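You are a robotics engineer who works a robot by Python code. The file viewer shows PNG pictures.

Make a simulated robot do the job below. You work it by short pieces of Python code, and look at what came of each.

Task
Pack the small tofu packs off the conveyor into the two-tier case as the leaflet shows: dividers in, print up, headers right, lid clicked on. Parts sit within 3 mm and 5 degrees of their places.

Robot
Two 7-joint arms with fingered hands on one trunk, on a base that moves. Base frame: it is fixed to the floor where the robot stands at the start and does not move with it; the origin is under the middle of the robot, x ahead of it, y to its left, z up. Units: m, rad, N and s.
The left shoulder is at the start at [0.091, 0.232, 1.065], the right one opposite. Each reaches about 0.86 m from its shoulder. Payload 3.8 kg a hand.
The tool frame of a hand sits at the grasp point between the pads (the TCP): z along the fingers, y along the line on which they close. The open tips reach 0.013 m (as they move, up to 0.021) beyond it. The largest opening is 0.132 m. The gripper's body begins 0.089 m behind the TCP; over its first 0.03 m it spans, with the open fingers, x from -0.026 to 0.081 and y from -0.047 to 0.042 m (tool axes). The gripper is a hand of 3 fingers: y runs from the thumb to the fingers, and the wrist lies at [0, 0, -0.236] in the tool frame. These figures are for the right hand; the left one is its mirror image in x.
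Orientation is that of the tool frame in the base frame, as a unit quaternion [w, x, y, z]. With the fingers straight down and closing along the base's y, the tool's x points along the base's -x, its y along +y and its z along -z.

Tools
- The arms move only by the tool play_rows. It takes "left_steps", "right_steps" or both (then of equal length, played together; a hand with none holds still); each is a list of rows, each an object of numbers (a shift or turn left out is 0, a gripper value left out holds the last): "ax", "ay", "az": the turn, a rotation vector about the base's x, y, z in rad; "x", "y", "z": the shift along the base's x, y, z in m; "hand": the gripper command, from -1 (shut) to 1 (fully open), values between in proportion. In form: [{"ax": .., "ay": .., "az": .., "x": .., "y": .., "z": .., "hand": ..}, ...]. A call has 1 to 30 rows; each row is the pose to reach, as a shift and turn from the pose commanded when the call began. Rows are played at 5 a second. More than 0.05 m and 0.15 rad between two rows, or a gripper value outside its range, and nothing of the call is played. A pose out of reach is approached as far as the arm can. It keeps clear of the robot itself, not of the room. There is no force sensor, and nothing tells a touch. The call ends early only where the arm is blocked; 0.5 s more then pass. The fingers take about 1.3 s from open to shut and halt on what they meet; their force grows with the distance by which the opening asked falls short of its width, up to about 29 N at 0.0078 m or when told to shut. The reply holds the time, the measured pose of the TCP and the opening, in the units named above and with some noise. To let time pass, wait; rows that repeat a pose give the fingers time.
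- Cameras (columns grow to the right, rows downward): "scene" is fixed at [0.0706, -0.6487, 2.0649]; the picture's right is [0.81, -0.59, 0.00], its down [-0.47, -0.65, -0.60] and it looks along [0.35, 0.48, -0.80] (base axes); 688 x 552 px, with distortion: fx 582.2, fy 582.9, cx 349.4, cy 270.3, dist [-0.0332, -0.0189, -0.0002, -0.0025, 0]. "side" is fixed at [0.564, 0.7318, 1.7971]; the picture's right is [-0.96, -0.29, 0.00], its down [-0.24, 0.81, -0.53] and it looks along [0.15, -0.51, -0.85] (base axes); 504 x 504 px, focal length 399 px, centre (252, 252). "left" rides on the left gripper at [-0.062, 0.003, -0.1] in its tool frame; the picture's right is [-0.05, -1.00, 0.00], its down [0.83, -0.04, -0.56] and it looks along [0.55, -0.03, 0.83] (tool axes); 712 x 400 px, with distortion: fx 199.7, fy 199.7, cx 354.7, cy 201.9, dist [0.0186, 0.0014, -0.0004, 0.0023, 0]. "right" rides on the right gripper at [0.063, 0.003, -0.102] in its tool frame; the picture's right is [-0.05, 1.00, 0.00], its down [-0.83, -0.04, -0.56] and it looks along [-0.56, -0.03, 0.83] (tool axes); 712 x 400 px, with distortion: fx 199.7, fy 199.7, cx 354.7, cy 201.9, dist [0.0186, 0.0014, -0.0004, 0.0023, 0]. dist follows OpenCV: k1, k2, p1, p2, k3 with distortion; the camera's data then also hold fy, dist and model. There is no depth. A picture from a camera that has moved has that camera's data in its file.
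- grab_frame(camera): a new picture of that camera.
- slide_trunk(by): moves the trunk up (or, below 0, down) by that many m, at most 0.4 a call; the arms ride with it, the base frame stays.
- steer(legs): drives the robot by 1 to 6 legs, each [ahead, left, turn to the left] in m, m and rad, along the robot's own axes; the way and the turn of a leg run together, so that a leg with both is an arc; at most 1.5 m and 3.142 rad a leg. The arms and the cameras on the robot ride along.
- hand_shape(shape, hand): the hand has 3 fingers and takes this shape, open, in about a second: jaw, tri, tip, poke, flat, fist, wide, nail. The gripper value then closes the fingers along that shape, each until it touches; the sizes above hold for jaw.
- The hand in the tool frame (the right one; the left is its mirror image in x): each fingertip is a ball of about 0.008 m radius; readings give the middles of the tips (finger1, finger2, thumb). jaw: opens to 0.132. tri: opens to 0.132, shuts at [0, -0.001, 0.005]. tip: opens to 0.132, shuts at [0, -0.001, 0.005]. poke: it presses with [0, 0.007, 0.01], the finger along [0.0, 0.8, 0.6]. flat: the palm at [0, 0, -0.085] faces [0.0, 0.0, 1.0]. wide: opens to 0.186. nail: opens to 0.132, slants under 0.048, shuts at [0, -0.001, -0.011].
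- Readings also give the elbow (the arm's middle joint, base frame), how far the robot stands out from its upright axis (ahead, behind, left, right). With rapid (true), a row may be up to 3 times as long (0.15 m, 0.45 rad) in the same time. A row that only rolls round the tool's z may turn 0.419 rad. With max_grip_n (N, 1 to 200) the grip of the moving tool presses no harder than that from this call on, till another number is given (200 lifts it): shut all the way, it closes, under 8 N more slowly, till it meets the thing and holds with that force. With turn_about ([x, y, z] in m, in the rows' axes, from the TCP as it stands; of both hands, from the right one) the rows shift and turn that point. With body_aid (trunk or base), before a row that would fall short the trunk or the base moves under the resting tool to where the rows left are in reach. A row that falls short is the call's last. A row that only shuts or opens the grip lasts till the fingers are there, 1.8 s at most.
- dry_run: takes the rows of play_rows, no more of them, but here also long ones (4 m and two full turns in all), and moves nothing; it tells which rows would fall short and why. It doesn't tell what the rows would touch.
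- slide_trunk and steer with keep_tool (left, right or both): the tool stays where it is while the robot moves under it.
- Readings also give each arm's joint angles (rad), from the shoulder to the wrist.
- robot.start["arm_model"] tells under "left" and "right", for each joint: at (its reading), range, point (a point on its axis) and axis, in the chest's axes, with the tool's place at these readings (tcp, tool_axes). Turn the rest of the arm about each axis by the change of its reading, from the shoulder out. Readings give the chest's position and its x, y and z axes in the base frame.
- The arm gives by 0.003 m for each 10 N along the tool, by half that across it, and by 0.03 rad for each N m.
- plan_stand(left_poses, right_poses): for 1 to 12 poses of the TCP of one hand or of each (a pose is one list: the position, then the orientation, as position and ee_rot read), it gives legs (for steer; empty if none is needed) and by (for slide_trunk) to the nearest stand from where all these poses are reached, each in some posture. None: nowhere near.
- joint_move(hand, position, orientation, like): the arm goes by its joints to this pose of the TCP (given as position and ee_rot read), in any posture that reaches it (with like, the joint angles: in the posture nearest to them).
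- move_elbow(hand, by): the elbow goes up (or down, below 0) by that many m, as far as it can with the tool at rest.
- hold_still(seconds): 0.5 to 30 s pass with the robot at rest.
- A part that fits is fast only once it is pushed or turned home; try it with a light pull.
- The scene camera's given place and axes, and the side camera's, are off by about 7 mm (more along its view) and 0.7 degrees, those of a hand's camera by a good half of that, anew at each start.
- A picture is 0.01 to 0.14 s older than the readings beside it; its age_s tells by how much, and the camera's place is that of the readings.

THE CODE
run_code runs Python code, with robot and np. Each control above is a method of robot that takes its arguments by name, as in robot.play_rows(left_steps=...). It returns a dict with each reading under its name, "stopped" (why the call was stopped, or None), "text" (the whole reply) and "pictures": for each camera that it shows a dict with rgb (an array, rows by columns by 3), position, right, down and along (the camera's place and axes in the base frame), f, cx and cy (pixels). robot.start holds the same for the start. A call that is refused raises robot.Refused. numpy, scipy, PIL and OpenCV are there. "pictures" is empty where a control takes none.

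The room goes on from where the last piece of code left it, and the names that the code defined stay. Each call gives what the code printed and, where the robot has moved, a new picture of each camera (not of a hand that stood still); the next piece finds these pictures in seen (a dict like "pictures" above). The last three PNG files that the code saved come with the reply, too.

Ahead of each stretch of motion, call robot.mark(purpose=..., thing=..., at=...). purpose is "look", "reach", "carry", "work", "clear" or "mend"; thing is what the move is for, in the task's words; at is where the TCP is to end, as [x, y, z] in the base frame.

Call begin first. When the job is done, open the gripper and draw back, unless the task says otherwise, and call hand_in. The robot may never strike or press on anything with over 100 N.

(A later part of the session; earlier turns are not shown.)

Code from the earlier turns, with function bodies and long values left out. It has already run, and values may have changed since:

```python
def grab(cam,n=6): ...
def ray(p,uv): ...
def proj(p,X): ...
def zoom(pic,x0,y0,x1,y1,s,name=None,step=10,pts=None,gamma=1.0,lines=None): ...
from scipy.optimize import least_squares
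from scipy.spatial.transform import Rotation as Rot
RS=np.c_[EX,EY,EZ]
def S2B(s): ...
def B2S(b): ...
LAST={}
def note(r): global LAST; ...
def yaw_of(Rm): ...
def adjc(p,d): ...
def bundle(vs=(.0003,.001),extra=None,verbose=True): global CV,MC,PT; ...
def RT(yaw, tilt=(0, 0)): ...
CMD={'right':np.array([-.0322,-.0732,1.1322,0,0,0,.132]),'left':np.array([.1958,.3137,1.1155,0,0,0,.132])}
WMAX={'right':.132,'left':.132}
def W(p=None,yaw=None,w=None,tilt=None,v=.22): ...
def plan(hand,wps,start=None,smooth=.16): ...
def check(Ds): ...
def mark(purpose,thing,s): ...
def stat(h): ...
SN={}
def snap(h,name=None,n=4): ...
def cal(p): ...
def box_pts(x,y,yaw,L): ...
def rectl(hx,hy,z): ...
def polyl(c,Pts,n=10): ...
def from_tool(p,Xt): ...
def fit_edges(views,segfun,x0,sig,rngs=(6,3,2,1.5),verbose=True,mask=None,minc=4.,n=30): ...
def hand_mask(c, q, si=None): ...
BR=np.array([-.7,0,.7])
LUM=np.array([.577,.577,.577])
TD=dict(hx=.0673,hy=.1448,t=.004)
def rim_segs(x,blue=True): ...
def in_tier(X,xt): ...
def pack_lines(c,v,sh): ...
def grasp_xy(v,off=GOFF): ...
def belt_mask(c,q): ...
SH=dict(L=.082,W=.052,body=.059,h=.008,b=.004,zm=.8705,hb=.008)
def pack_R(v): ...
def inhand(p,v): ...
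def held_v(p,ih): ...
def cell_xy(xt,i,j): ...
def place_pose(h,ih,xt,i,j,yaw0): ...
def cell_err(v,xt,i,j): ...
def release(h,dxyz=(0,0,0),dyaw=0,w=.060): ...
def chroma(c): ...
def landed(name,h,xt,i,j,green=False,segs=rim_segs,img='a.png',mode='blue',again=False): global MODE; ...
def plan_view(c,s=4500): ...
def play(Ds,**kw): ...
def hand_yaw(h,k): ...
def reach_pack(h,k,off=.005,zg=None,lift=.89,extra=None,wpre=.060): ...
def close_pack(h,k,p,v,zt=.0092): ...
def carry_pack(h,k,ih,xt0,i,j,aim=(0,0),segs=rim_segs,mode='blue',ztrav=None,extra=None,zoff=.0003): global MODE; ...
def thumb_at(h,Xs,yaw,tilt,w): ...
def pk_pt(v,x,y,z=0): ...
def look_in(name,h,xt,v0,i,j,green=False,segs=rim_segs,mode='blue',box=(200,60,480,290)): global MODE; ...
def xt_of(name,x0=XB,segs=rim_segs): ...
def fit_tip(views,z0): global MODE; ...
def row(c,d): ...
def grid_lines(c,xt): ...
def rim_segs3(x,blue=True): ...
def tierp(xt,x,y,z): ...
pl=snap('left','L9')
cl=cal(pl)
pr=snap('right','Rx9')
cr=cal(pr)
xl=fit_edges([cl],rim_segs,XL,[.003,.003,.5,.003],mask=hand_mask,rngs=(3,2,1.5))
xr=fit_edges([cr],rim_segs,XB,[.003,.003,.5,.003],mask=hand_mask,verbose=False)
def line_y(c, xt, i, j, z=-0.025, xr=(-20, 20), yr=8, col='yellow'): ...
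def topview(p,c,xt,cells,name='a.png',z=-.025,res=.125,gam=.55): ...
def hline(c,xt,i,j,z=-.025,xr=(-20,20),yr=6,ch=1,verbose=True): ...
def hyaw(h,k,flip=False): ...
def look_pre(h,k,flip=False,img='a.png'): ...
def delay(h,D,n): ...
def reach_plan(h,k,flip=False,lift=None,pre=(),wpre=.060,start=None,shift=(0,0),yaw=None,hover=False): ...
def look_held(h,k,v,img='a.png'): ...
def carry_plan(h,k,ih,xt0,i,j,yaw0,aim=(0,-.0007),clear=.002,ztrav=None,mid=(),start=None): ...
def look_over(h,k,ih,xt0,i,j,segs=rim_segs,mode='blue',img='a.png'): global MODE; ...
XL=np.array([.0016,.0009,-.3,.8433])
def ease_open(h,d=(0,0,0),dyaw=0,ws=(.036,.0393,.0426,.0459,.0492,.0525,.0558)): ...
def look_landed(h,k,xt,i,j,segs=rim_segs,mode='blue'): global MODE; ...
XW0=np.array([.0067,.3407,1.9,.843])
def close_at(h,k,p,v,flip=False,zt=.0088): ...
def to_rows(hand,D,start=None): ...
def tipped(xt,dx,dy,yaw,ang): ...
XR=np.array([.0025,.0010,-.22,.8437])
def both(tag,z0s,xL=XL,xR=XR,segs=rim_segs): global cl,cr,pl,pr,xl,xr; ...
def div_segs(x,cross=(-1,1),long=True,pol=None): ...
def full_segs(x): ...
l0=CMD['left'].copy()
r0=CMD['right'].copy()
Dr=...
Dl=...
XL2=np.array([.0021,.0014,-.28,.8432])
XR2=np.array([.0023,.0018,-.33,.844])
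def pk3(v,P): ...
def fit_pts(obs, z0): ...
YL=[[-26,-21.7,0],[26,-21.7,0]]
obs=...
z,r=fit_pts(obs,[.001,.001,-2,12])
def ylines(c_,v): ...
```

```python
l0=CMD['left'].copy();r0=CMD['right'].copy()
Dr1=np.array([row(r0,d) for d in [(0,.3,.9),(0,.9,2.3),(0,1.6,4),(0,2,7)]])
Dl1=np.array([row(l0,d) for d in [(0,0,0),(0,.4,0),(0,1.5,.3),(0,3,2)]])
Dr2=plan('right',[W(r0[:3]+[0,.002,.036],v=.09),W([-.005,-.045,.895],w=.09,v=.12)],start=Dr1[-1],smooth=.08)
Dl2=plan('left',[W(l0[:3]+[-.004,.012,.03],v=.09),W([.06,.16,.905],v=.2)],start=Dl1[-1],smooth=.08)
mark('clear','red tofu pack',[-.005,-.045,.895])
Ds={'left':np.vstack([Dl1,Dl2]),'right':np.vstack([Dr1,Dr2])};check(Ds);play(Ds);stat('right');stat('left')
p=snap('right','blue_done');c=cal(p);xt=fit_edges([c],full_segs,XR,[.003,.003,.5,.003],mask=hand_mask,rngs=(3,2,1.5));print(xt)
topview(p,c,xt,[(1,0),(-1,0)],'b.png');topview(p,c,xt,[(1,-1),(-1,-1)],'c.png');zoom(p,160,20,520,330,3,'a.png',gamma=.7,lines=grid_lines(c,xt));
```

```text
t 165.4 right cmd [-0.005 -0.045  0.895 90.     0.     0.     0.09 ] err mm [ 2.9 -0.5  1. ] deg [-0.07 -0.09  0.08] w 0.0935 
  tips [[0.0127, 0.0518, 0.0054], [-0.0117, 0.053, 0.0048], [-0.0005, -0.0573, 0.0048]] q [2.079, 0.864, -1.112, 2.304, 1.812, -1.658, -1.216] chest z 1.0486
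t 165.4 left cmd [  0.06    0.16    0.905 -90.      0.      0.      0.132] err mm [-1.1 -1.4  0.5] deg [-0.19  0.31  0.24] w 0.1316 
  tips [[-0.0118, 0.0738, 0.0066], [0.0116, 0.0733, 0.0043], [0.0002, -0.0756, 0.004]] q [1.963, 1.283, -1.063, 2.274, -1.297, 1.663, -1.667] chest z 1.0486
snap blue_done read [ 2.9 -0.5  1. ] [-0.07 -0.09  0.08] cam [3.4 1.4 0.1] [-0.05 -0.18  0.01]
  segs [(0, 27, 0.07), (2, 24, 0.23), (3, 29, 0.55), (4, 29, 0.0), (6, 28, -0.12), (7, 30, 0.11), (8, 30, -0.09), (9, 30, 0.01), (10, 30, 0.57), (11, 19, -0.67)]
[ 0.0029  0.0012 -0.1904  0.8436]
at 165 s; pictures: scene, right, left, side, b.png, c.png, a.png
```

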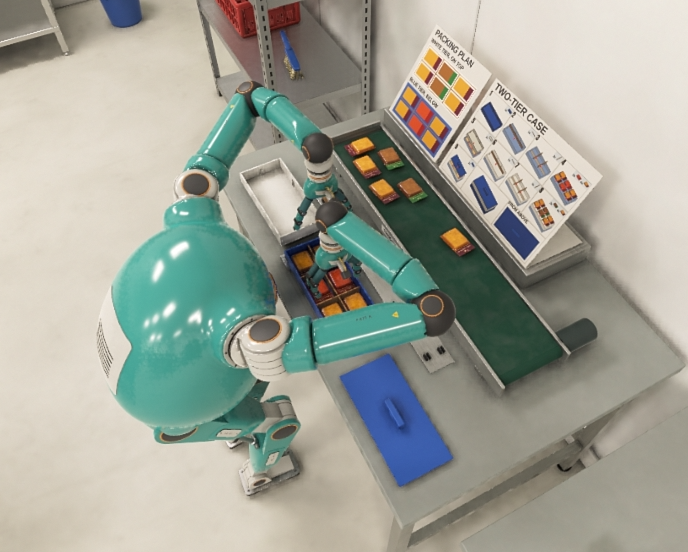

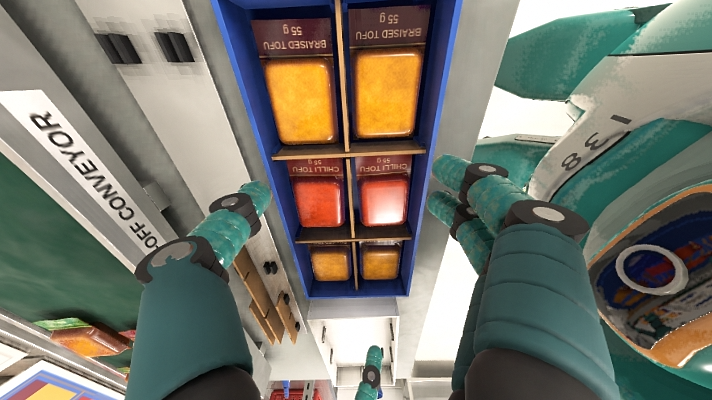

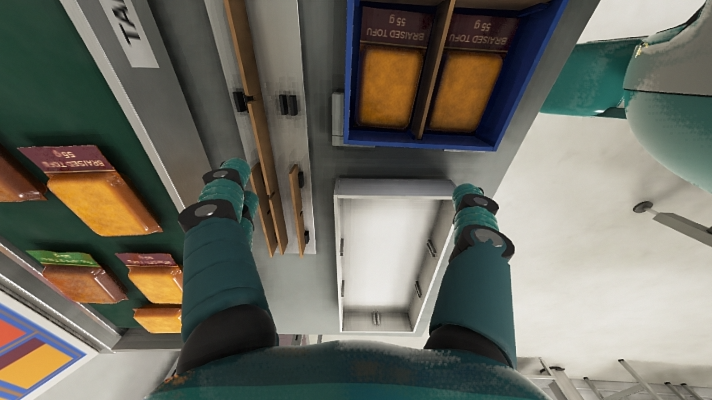

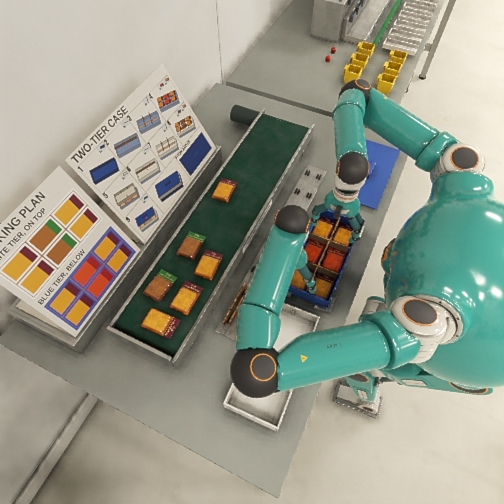

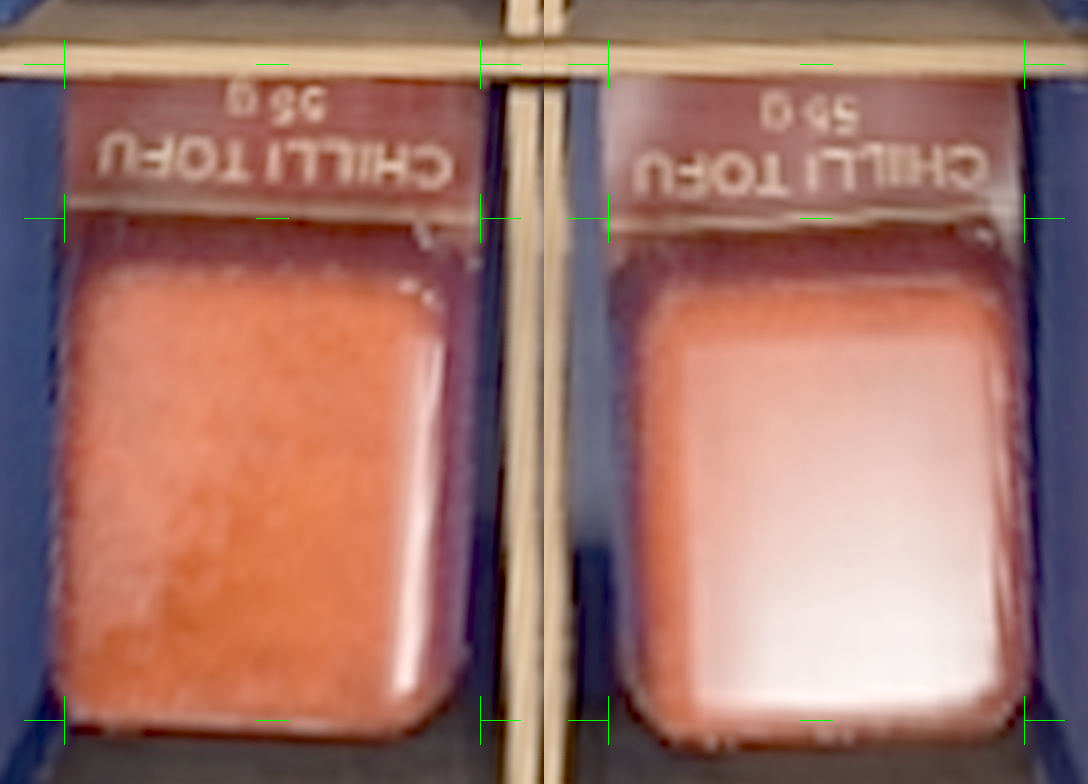

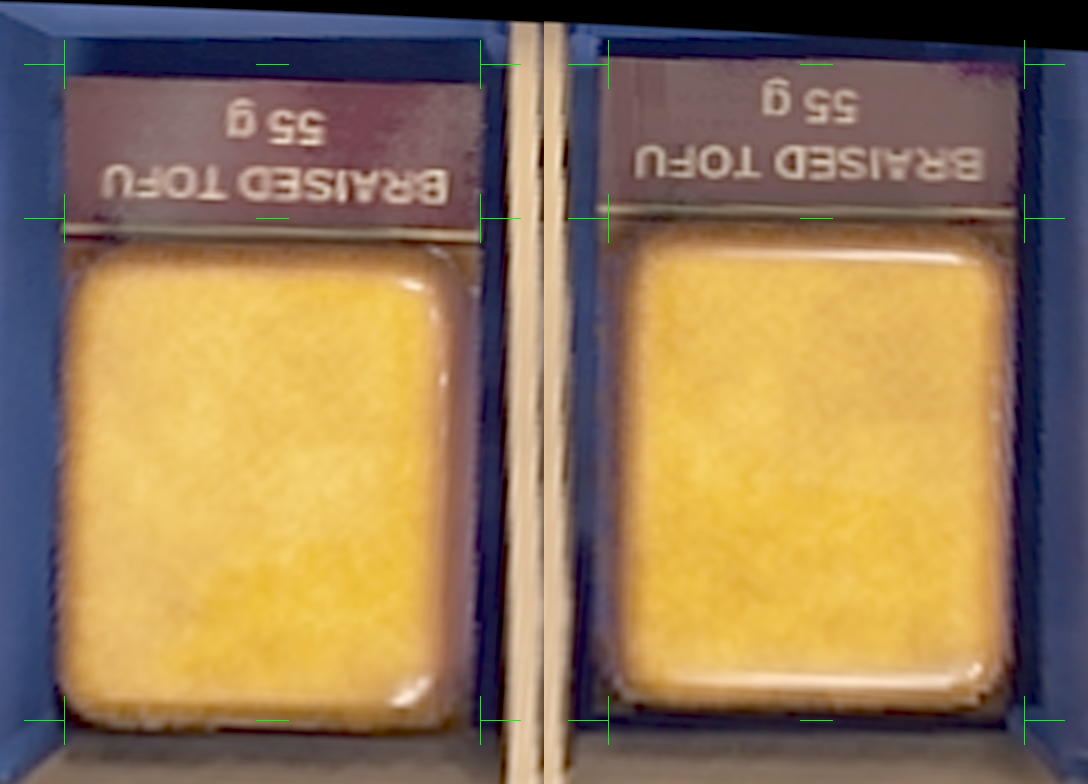

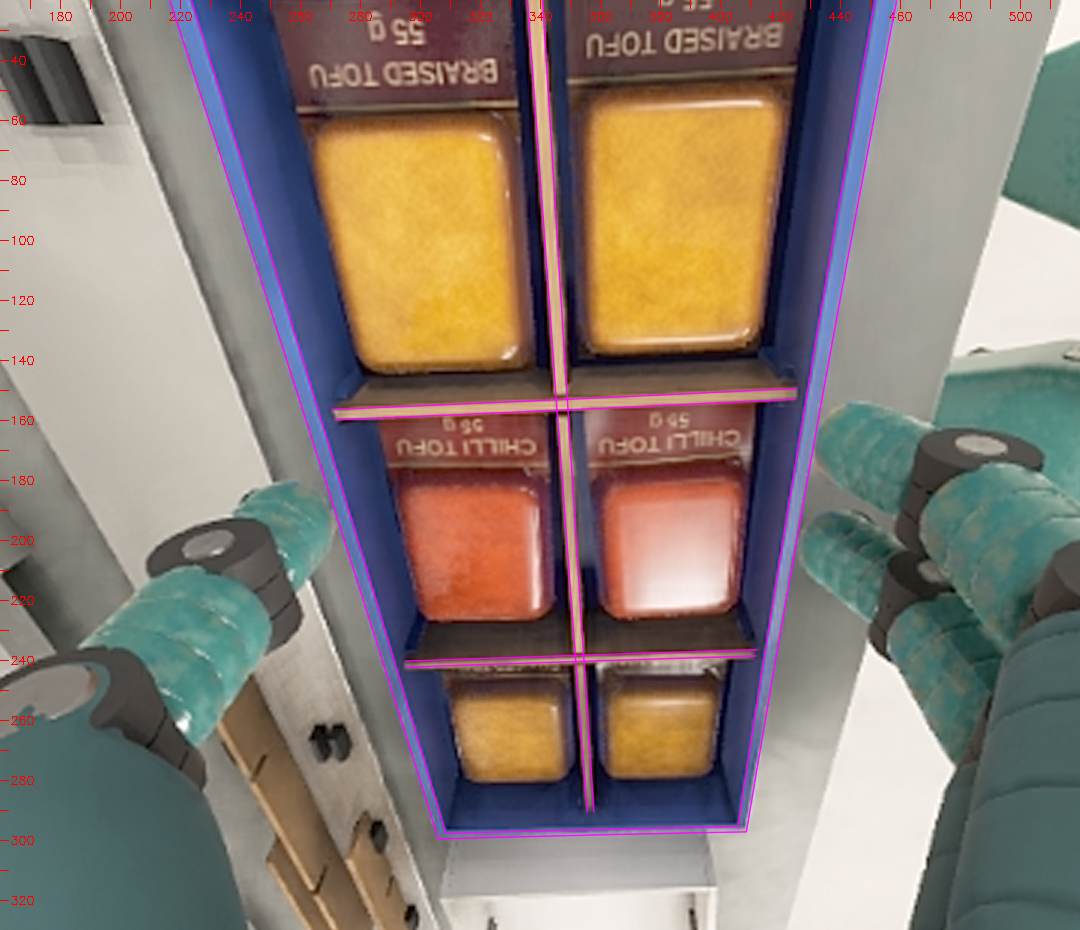

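```python
pw=snap('left','white0');cw=cal(pw)
a=zoom(pw,310,160,490,345,6,'a.png',gamma=1.6)
b=zoom(SN['Y4_in'],290,225,480,400,6,'b.png',gamma=1.6)
ps=adjc(grab('side'),MC['side']);zoom(ps,205,295,335,445,7,'c.png',gamma=1.4)
print(LUM,BR,TD,rectl(1,2,0))
```

```text
snap white0 read [-1.1 -1.4  0.5] [-0.19  0.31  0.24] cam [-0.8  0.3  1.8] [-0.09  0.16  0.19]
[0.577 0.577 0.577] [-0.7  0.   0.7] {'hx': 0.0673, 'hy': 0.1448, 't': 0.004} [[1, 2, 0], [1, -2, 0], [-1, -2, 0], [-1, 2, 0], [1, 2, 0]]
at 165 s; pictures: a.png, b.png, c.png
```

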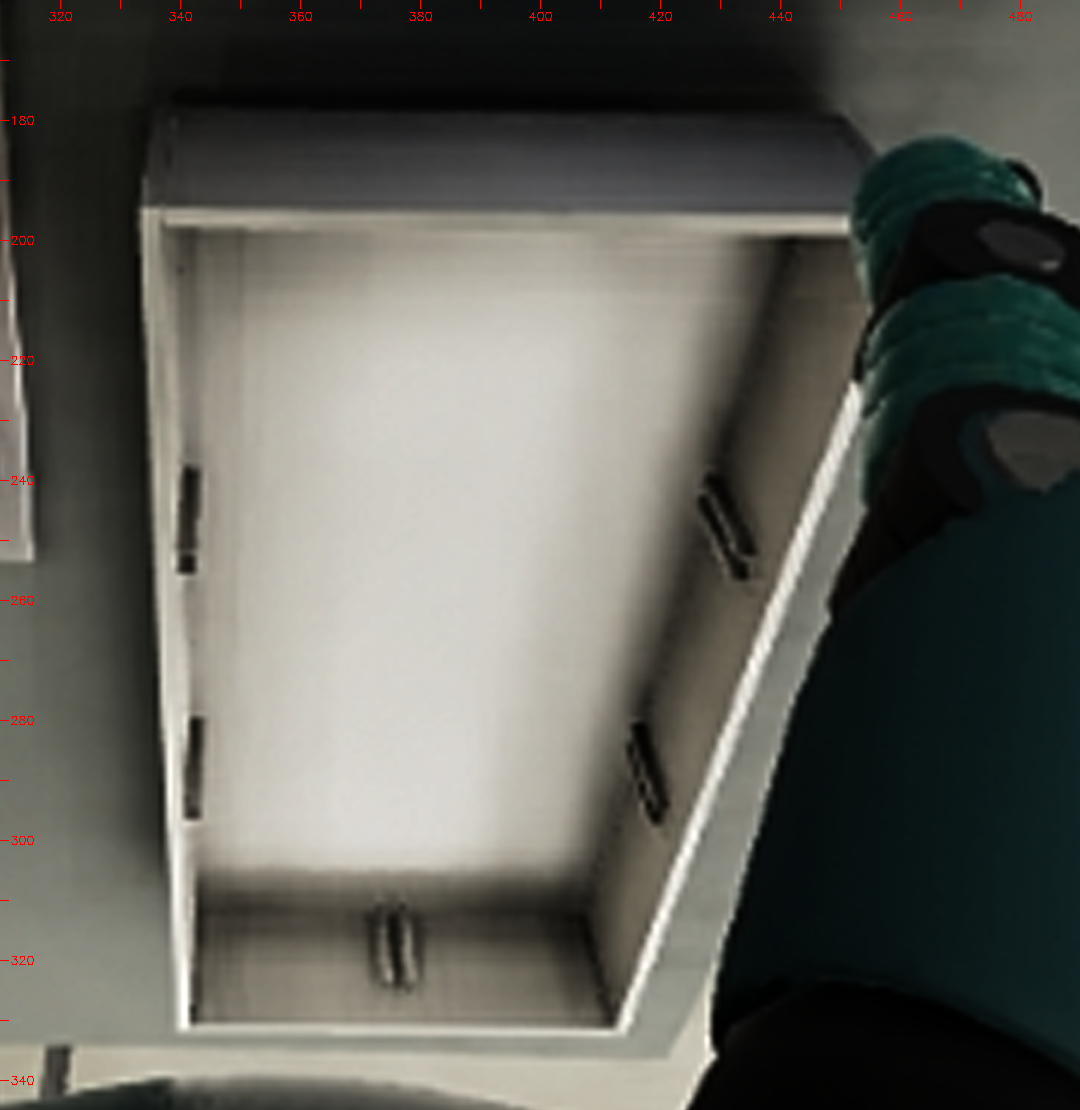

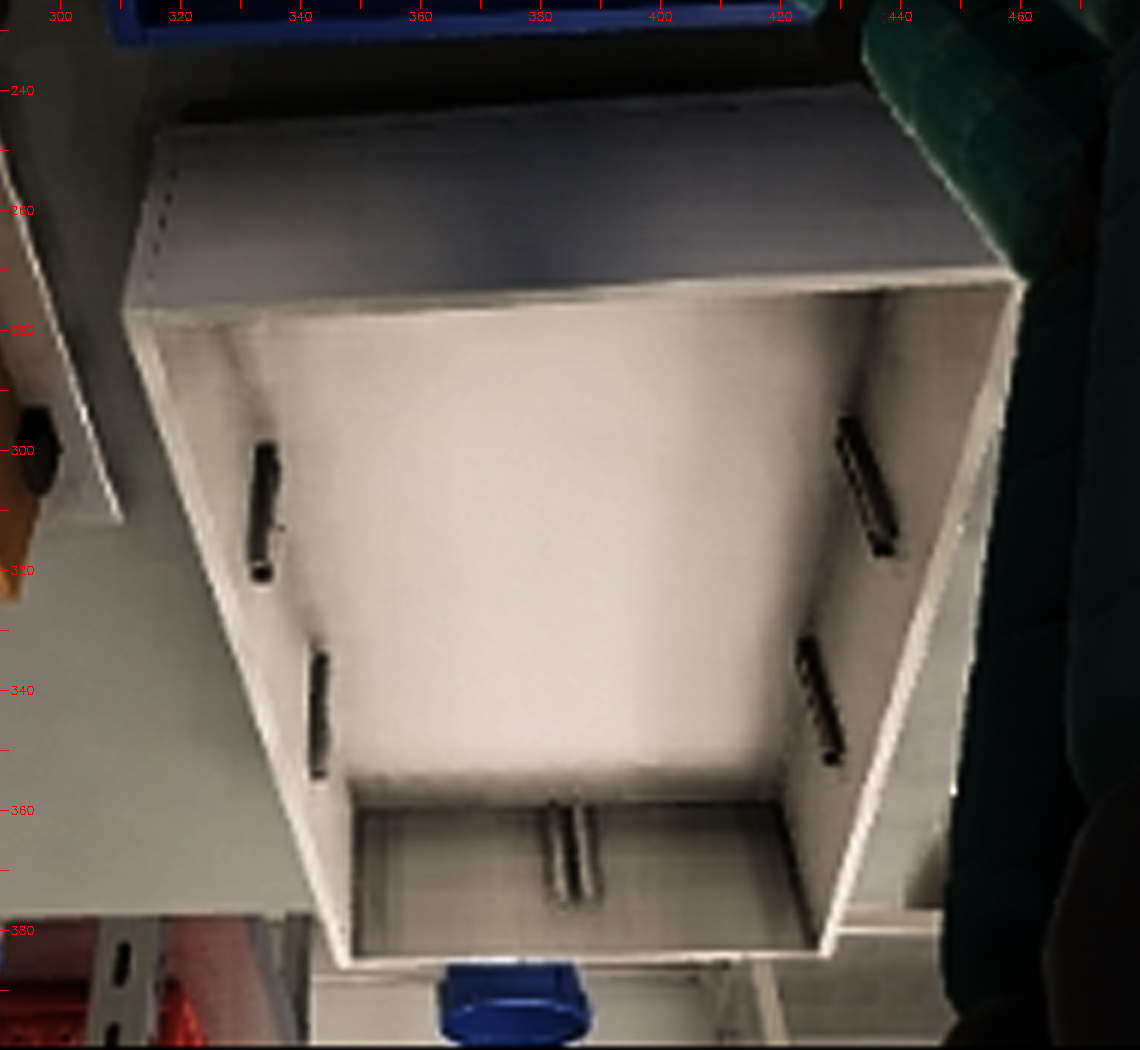

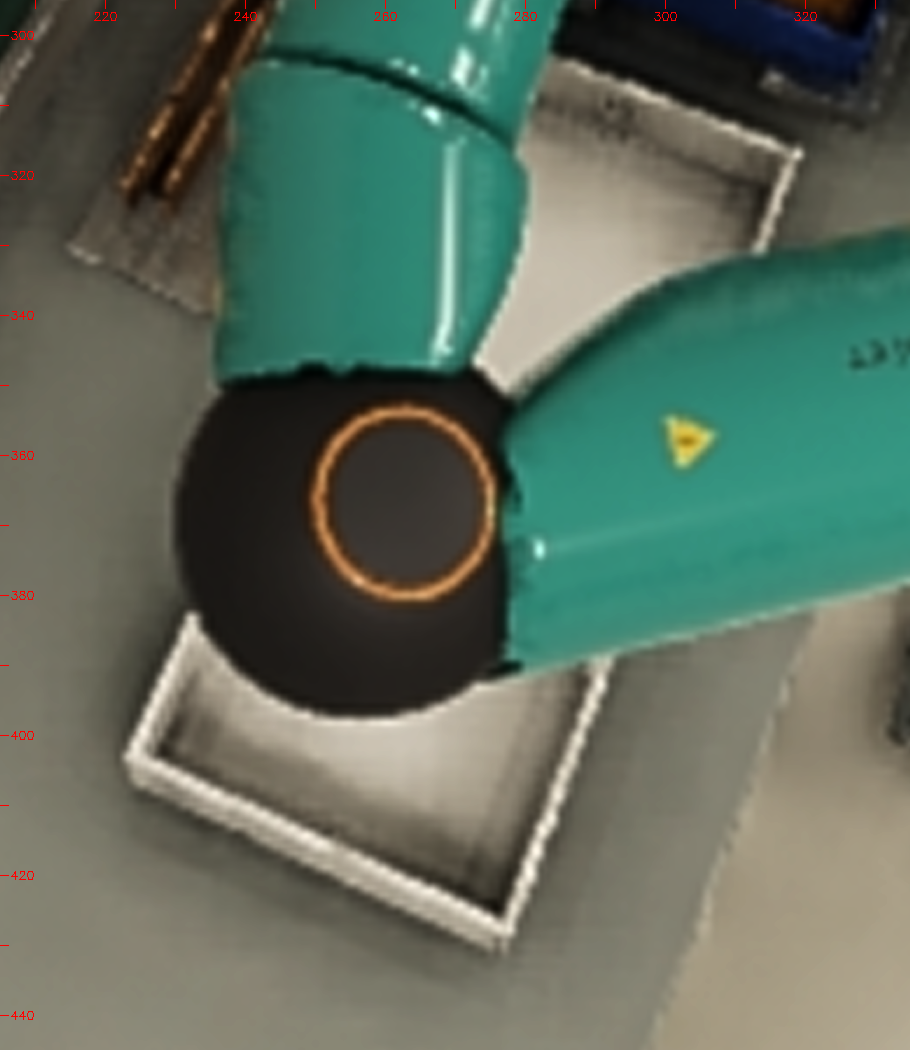

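```python
def white_out(x):
    o=box_pts(x[0],x[1],x[2],rectl(TD['hx'],TD['hy'],x[3]));return [(o[k],o[k+1],LUM) for k in range(4)]
c4=cal(SN['Y4_in'])
sel=lambda f,I:(lambda x:[f(x)[k] for k in I])
for c_ in(cw,c4):print(fit_edges([c_],sel(white_out,[0,1,2]),XW0,[.003,.003,.5,.002],mask=hand_mask,rngs=(4,2,1.5)))
xw=fit_edges([cw,c4],sel(white_out,[0,1,2]),XW0,[.003,.003,.5,.002],mask=hand_mask,rngs=(4,2,1.5));print(xw)
def wl(c_,x):
    L=[]
    for hx,hy,dz in((TD['hx'],TD['hy'],0),(TD['hx'],TD['hy'],-.037),(.0628,.1403,-.043)):
        o=box_pts(x[0],x[1],x[2],rectl(hx,hy,x[3]+dz));L+=sum([polyl(c_,[o[k],o[k+1]],30) for k in(range(4) if dz==0 else [1])],[])
    return L
zoom(pw,320,160,470,215,8,'a.png',gamma=.7,lines=wl(cw,xw));zoom(SN['Y4_in'],300,225,470,290,7,'b.png',gamma=.7,lines=wl(c4,xw));zoom(SN['Y4_in'],300,225,380,290,14,'c.png',gamma=.6);
```

```text
segs [(0, 30, -0.0), (1, 25, -0.0), (2, 24, 0.0)]
[0.006  0.3398 1.9357 0.8442]
  segs [(0, 30, 0.0), (1, 27, 0.02), (2, 26, 0.03)]
[0.007  0.3407 1.8257 0.8426]
  segs [(0, 30, 0.29), (1, 26, 0.04), (2, 24, -0.72), (0, 30, -0.19), (1, 25, -0.11), (2, 26, 0.35)]
[0.0066 0.3406 1.9351 0.8428]
at 165 s; pictures: a.png, b.png, c.png
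```

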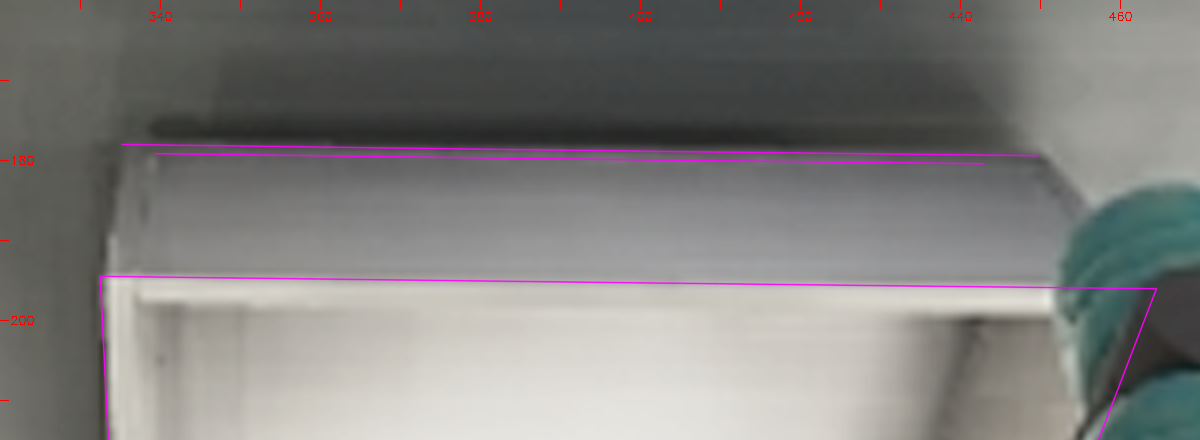

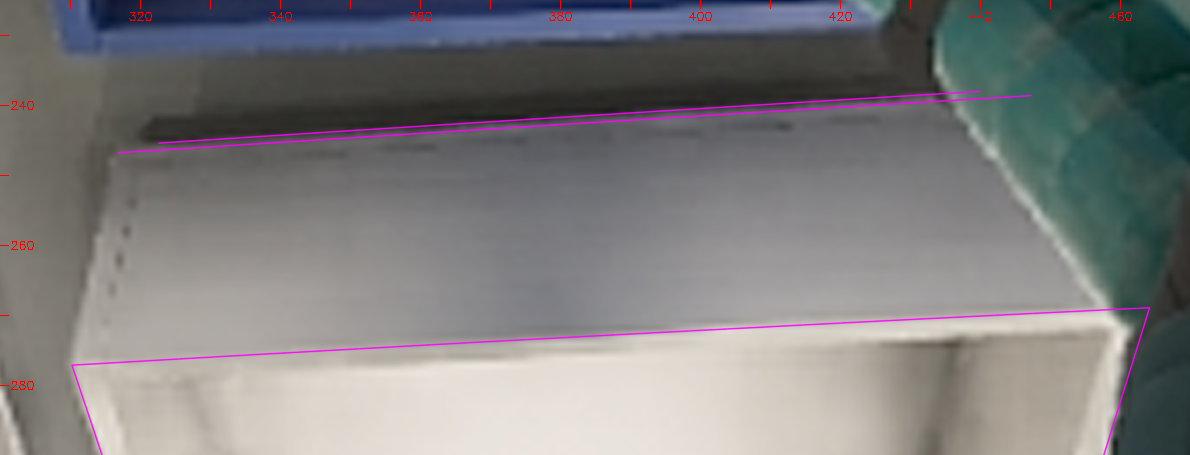

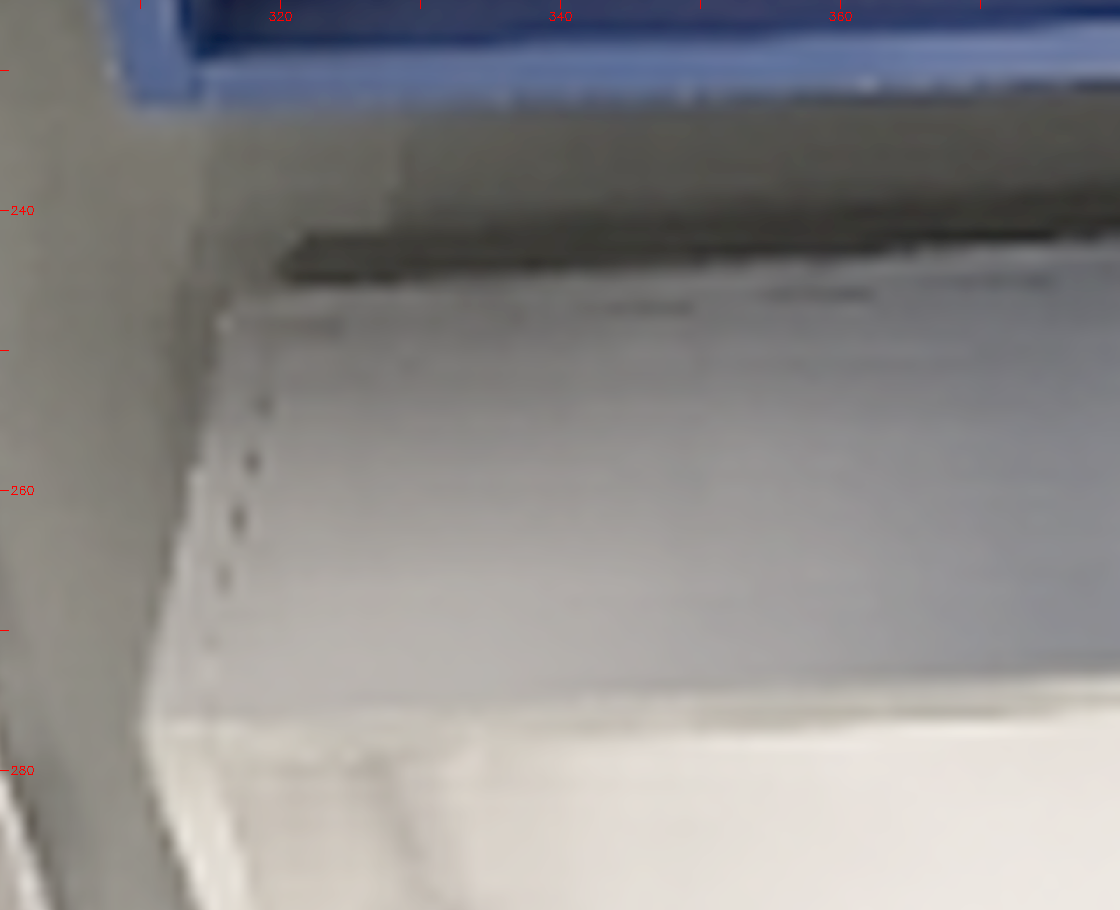

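```python
XW=np.array([.0063,.3402,1.92,.8433])
g=np.array([XW[0]+.0003,XW[1],.8345]);mark('reach','white tier',g)
r=note(robot.hand_shape(shape='wide',hand='left'));WMAX['left']=.186;CMD['left'][6]=.186;print(r['left_gripper_width'],r['left_fingertips'])
Dl=plan('left',[W([g[0]+.004,g[1]-.02,.895],yaw=-90+XW[2],w=.160),W([g[0],g[1],.872],v=.14),W(g,v=.08)])
Dr=plan('right',[W([.025,-.17,.895],w=.132),W([.03,-.205,.872],v=.12)])
Ds={'left':Dl,'right':Dr};check(Ds);play(Ds);stat('left');stat('right')
pw=snap('left','white_pre');cw=cal(pw);zoom(pw,0,0,712,400,2,'a.png',gamma=1.3,step=50,lines=wl(cw,XW));print(in_tier(from_tool(pw,LAST['left_fingertips']),XW).round(1))
```

```text
0.1858 [[-0.0118, 0.101, -0.0126], [0.0122, 0.1013, -0.0122], [0.0001, -0.1017, -0.0154]]
t 169.1 left cmd [  0.0066   0.3402   0.8345 -88.08     0.       0.       0.16  ] err mm [-0.5 -1.4  0.1] deg [ 0.07  0.09 -0.14] w 0.1581 
  tips [[-0.0116, 0.0876, -0.0041], [0.0118, 0.0876, -0.0038], [0.0003, -0.089, -0.0037]] q [1.583, 2.011, -1.134, 2.466, -1.393, 1.293, -2.225] chest z 1.0485
t 169.1 right cmd [ 0.03  -0.205  0.872 90.     0.     0.     0.132] err mm [ 0.6 -0.6 -0.3] deg [-0.07 -0.09  0.08] w 0.1318 
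  tips [[0.0121, 0.074, 0.0048], [-0.012, 0.0743, 0.0043], [0.0001, -0.0761, 0.0039]] q [1.791, 1.466, -0.998, 2.433, 1.791, -1.602, -1.728] chest z 1.0485
snap white_pre read [-0.5 -1.4  0.1] [ 0.07  0.09 -0.14] cam [-0.6 -0.5  1.2] [ 0.25 -0.04 -0.05]
[[ 87.3 -12.7  -4.1]
 [ 87.3  10.7  -4.4]
 [-89.3  -0.5  -4.4]]
at 169 s; pictures: scene, right, left, side, a.png
```

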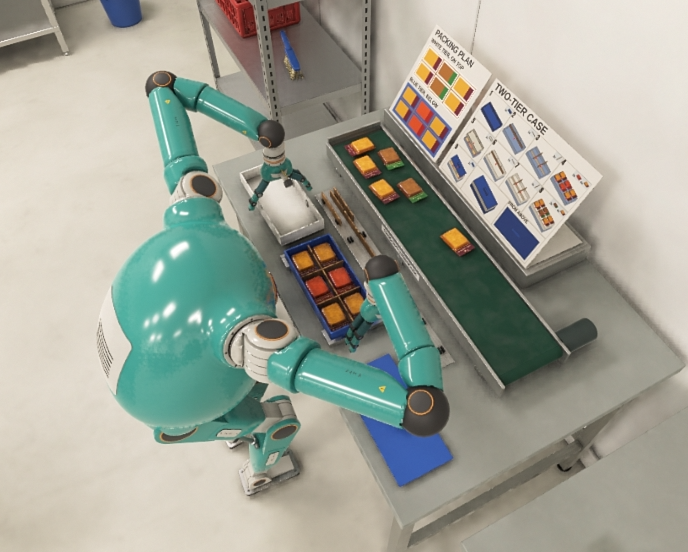

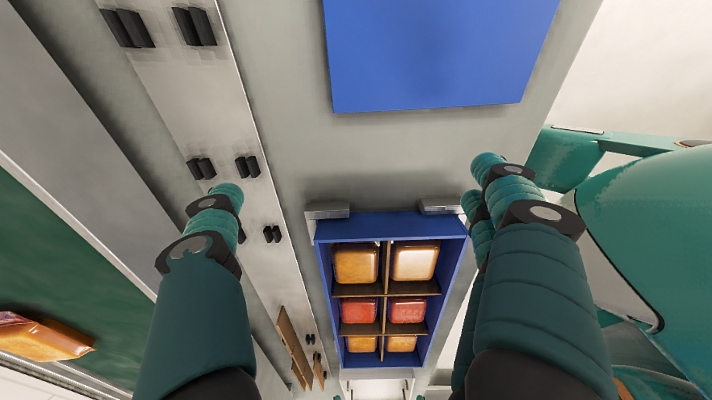

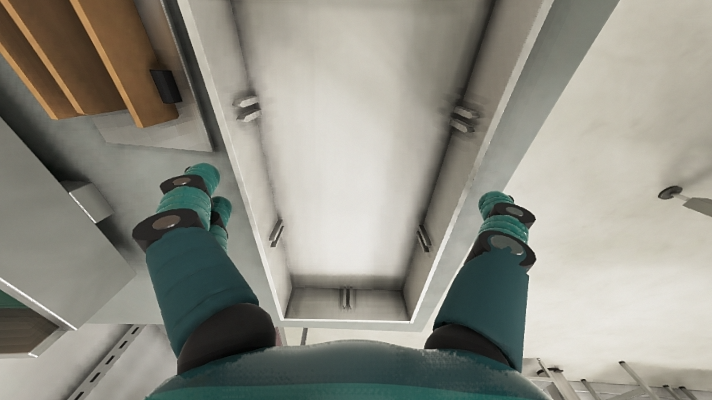

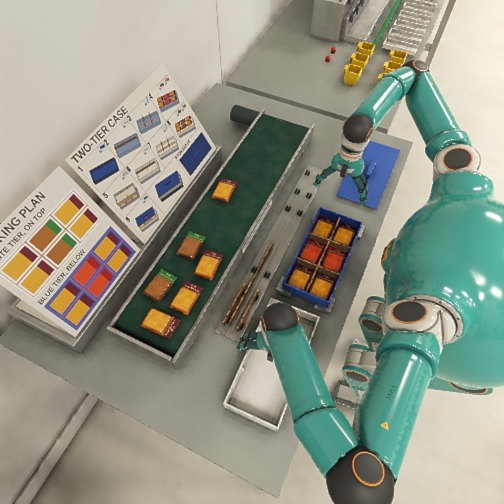

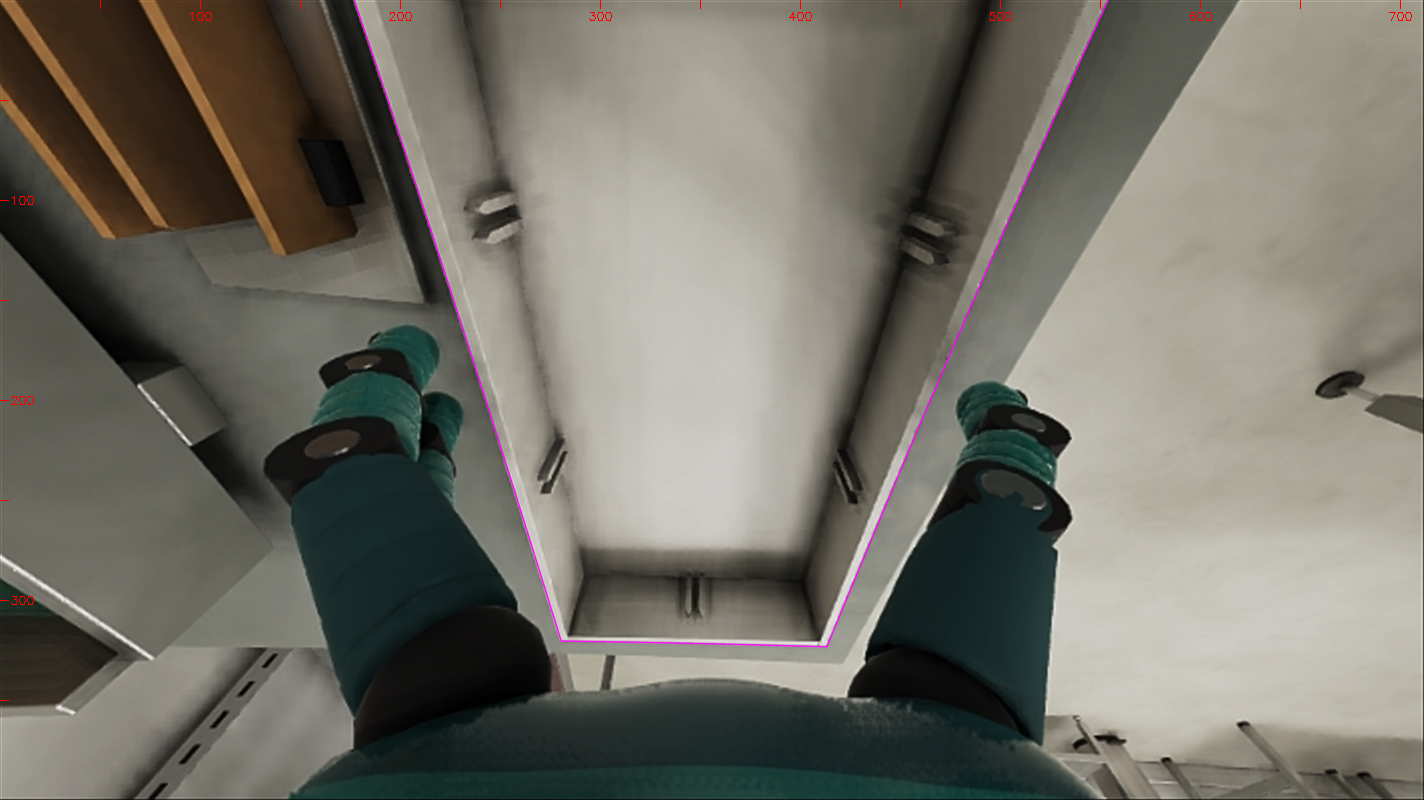

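```python
D=CMD['left'].copy();D[:2]+=[.0008,.0009];D[6]=.150;E=D.copy();E[6]=.118
play({'left':np.array([D,E])},max_grip_n=20);stat('left')
pw1=snap('left','white_held');cw1=cal(pw1)
xw1=fit_edges([cw1],sel(white_out,[0,2,3]),XW,[.003,.003,.5,.002],mask=hand_mask,rngs=(3,2,1.5));print(xw1)
print(in_tier(from_tool(pw1,LAST['left_fingertips']),xw1).round(1))
def rib_pts(x): return box_pts(x[0],x[1],x[2],[[sx*.0635,y,x[3]-.0083] for sx in(-1,1) for y in(-.0475,.0475)]+[[0,.141,x[3]-.0083]])
zoom(pw1,170,40,540,340,3.5,'a.png',gamma=1.3,lines=wl(cw1,xw1),pts=proj(cw1,S2B(rib_pts(xw1))));
```

```text
t 170.6 left cmd [  0.0074   0.3411   0.8345 -88.08     0.       0.       0.118 ] err mm [-1.2 -0.3  0.8] deg [ 0.04  0.41 -0.14] w 0.1255 
  tips [[-0.0111, 0.0723, 0.005], [0.0115, 0.0706, 0.0038], [-0.0002, -0.0763, 0.0033]] q [1.583, 2.009, -1.133, 2.457, -1.388, 1.299, -2.234] chest z 1.0485
snap white_held read [-1.2 -0.3  0.8] [ 0.04  0.41 -0.14] cam [-0.5  0.1  1.2] [ 0.12  0.33 -0.11]
  segs [(0, 18, 0.0), (1, 20, -0.01), (2, 30, -0.0)]
[0.0054 0.3403 1.9032 0.8438]
[[ 73.4 -10.5 -13.8]
 [ 71.8  12.1 -12.5]
 [-75.2   0.6 -11.1]]
at 171 s; pictures: scene, left, side, a.png
```

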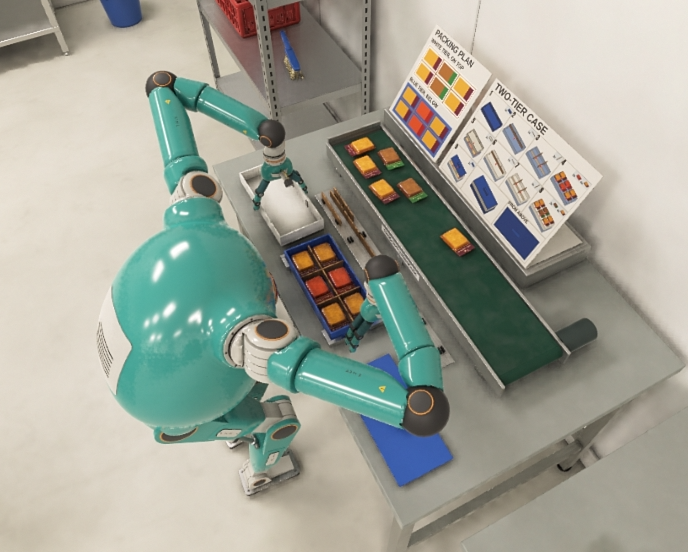

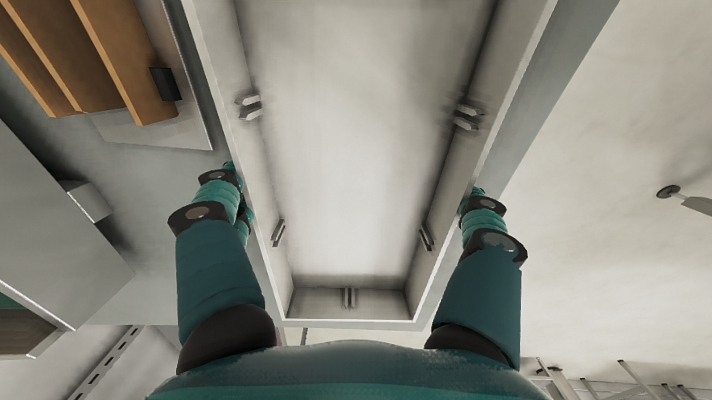

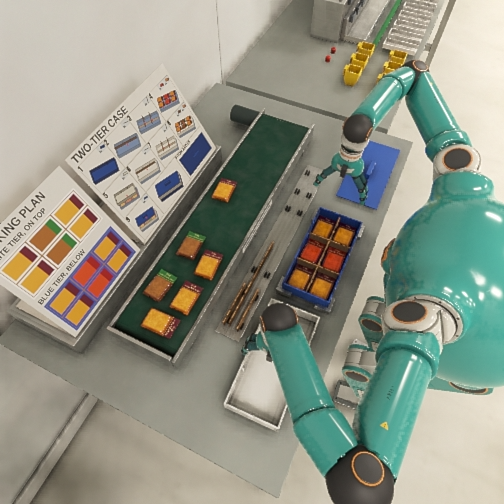

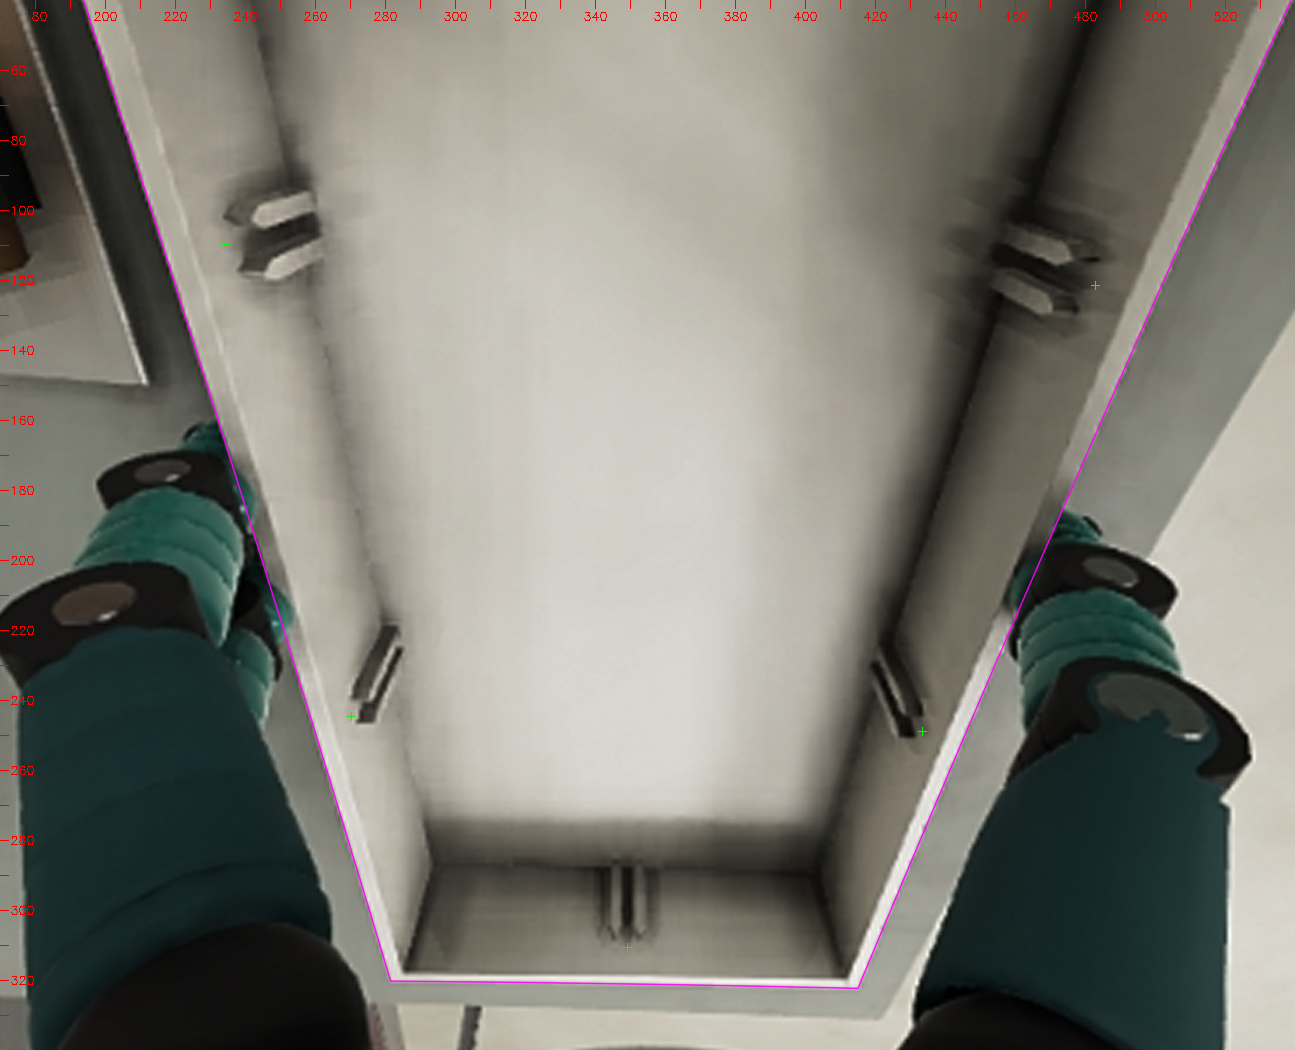

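```python
def pose6(x): # x,y,yaw,z[,rx,ry]
    Rm=Rot.from_euler('z',x[2],degrees=True).as_matrix()
    if len(x)>4:Rm=Rot.from_rotvec(np.radians([x[4],x[5],0])).as_matrix()@Rm
    return np.array([x[0],x[1],x[3]]),Rm
def to_hand(p,x):
    t,Rm=pose6(x);pt,Rt=p['tool'];return Rt.T@(S2B(t)-pt),Rt.T@RS@Rm
def from_hand(p,ih):
    pt,Rt=p['tool'];t=B2S(pt+Rt@ih[0]);Rm=RS.T@Rt@ih[1];yw=np.degrees(np.arctan2(Rm[1,0],Rm[0,0]))
    e=np.degrees(Rot.from_matrix(Rm@Rot.from_euler('z',-yw,degrees=True).as_matrix()).as_rotvec());return np.array([t[0],t[1],yw,t[2],e[0],e[1]])
ihW=to_hand(pw1,xw1);print(ihW[0]*1000)
XBL=np.array([.0019,.0010,-.3,.8434])
yw=-90+XBL[2]-(xw1[2]-(yaw_of(pw1['tool'][1])+90));print(yw)
tp=np.r_[XBL[:2],XBL[3]+.037+.011]-RT(yw)@ihW[0]-[-.0007,-.0003,.0003];print(tp)
l0=CMD['left'].copy();mark('carry','white tier',tp-[0,0,.011])
D=plan('left',[W(l0[:3]+[0,0,.012],v=.04),W([l0[0]+.004,l0[1],.902],v=.1),W([.016,.2,.906],v=.16),W([tp[0],tp[1]+.01,.903],yaw=yw,v=.16),W(tp+[0,0,.008],v=.06),W(tp,v=.03)],smooth=.2)
Ds={'left':D};print(len(D));check(Ds);play(Ds);stat('left')
pw2=snap('left','white_over');cw2=cal(pw2);pr=snap('right','white_overR');cr=cal(pr)
x2=from_hand(pw2,ihW);print(x2)
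def wl6(c_,x,dzs=(0,)):
    t,Rm=pose6(x);L=[]
    for dz in dzs:
        o=np.array(rectl(TD['hx'],TD['hy'],dz))@Rm.T+t;L+=sum([polyl(c_,[o[k],o[k+1]],30) for k in range(4)],[])
    return L
zoom(pw2,170,40,540,340,3,'a.png',gamma=1.3,lines=wl6(cw2,x2));zoom(pr,280,180,520,340,5,'b.png',gamma=.8,lines=wl6(cr,x2,(0,-.037))+wl6(cr,XR2));
```

```text
[-0.6688 -1.2184 -8.2798]
-90.40530544396682
[0.0038 0.002  0.8828]
21
t 175.0 left cmd [  0.0038   0.002    0.8828 -90.4053   0.       0.       0.118 ] err mm [ 1.3 -0.7  0.3] deg [0.16 0.01 0.16] w 0.1253 
  tips [[-0.0111, 0.0723, 0.005], [0.0116, 0.0721, 0.0031], [-0.0002, -0.0763, 0.0033]] q [2.114, 0.723, -1.19, 2.182, -1.388, 1.625, -1.21] chest z 1.0488
snap white_over read [ 1.3 -0.7  0.3] [0.16 0.01 0.16] cam [-0.1 -1.1  2.1] [0.21 0.04 0.19]
snap white_overR read [ 0.7 -0.5 -0.3] [-0.07 -0.09  0.08] cam [-0.5  0.1  0.3] [-0.03 -0.   -0.  ]
[ 0.0032  0.0004 -0.1254  0.8923  0.093  -0.3435]
at 175 s; pictures: scene, left, side, a.png, b.png
```

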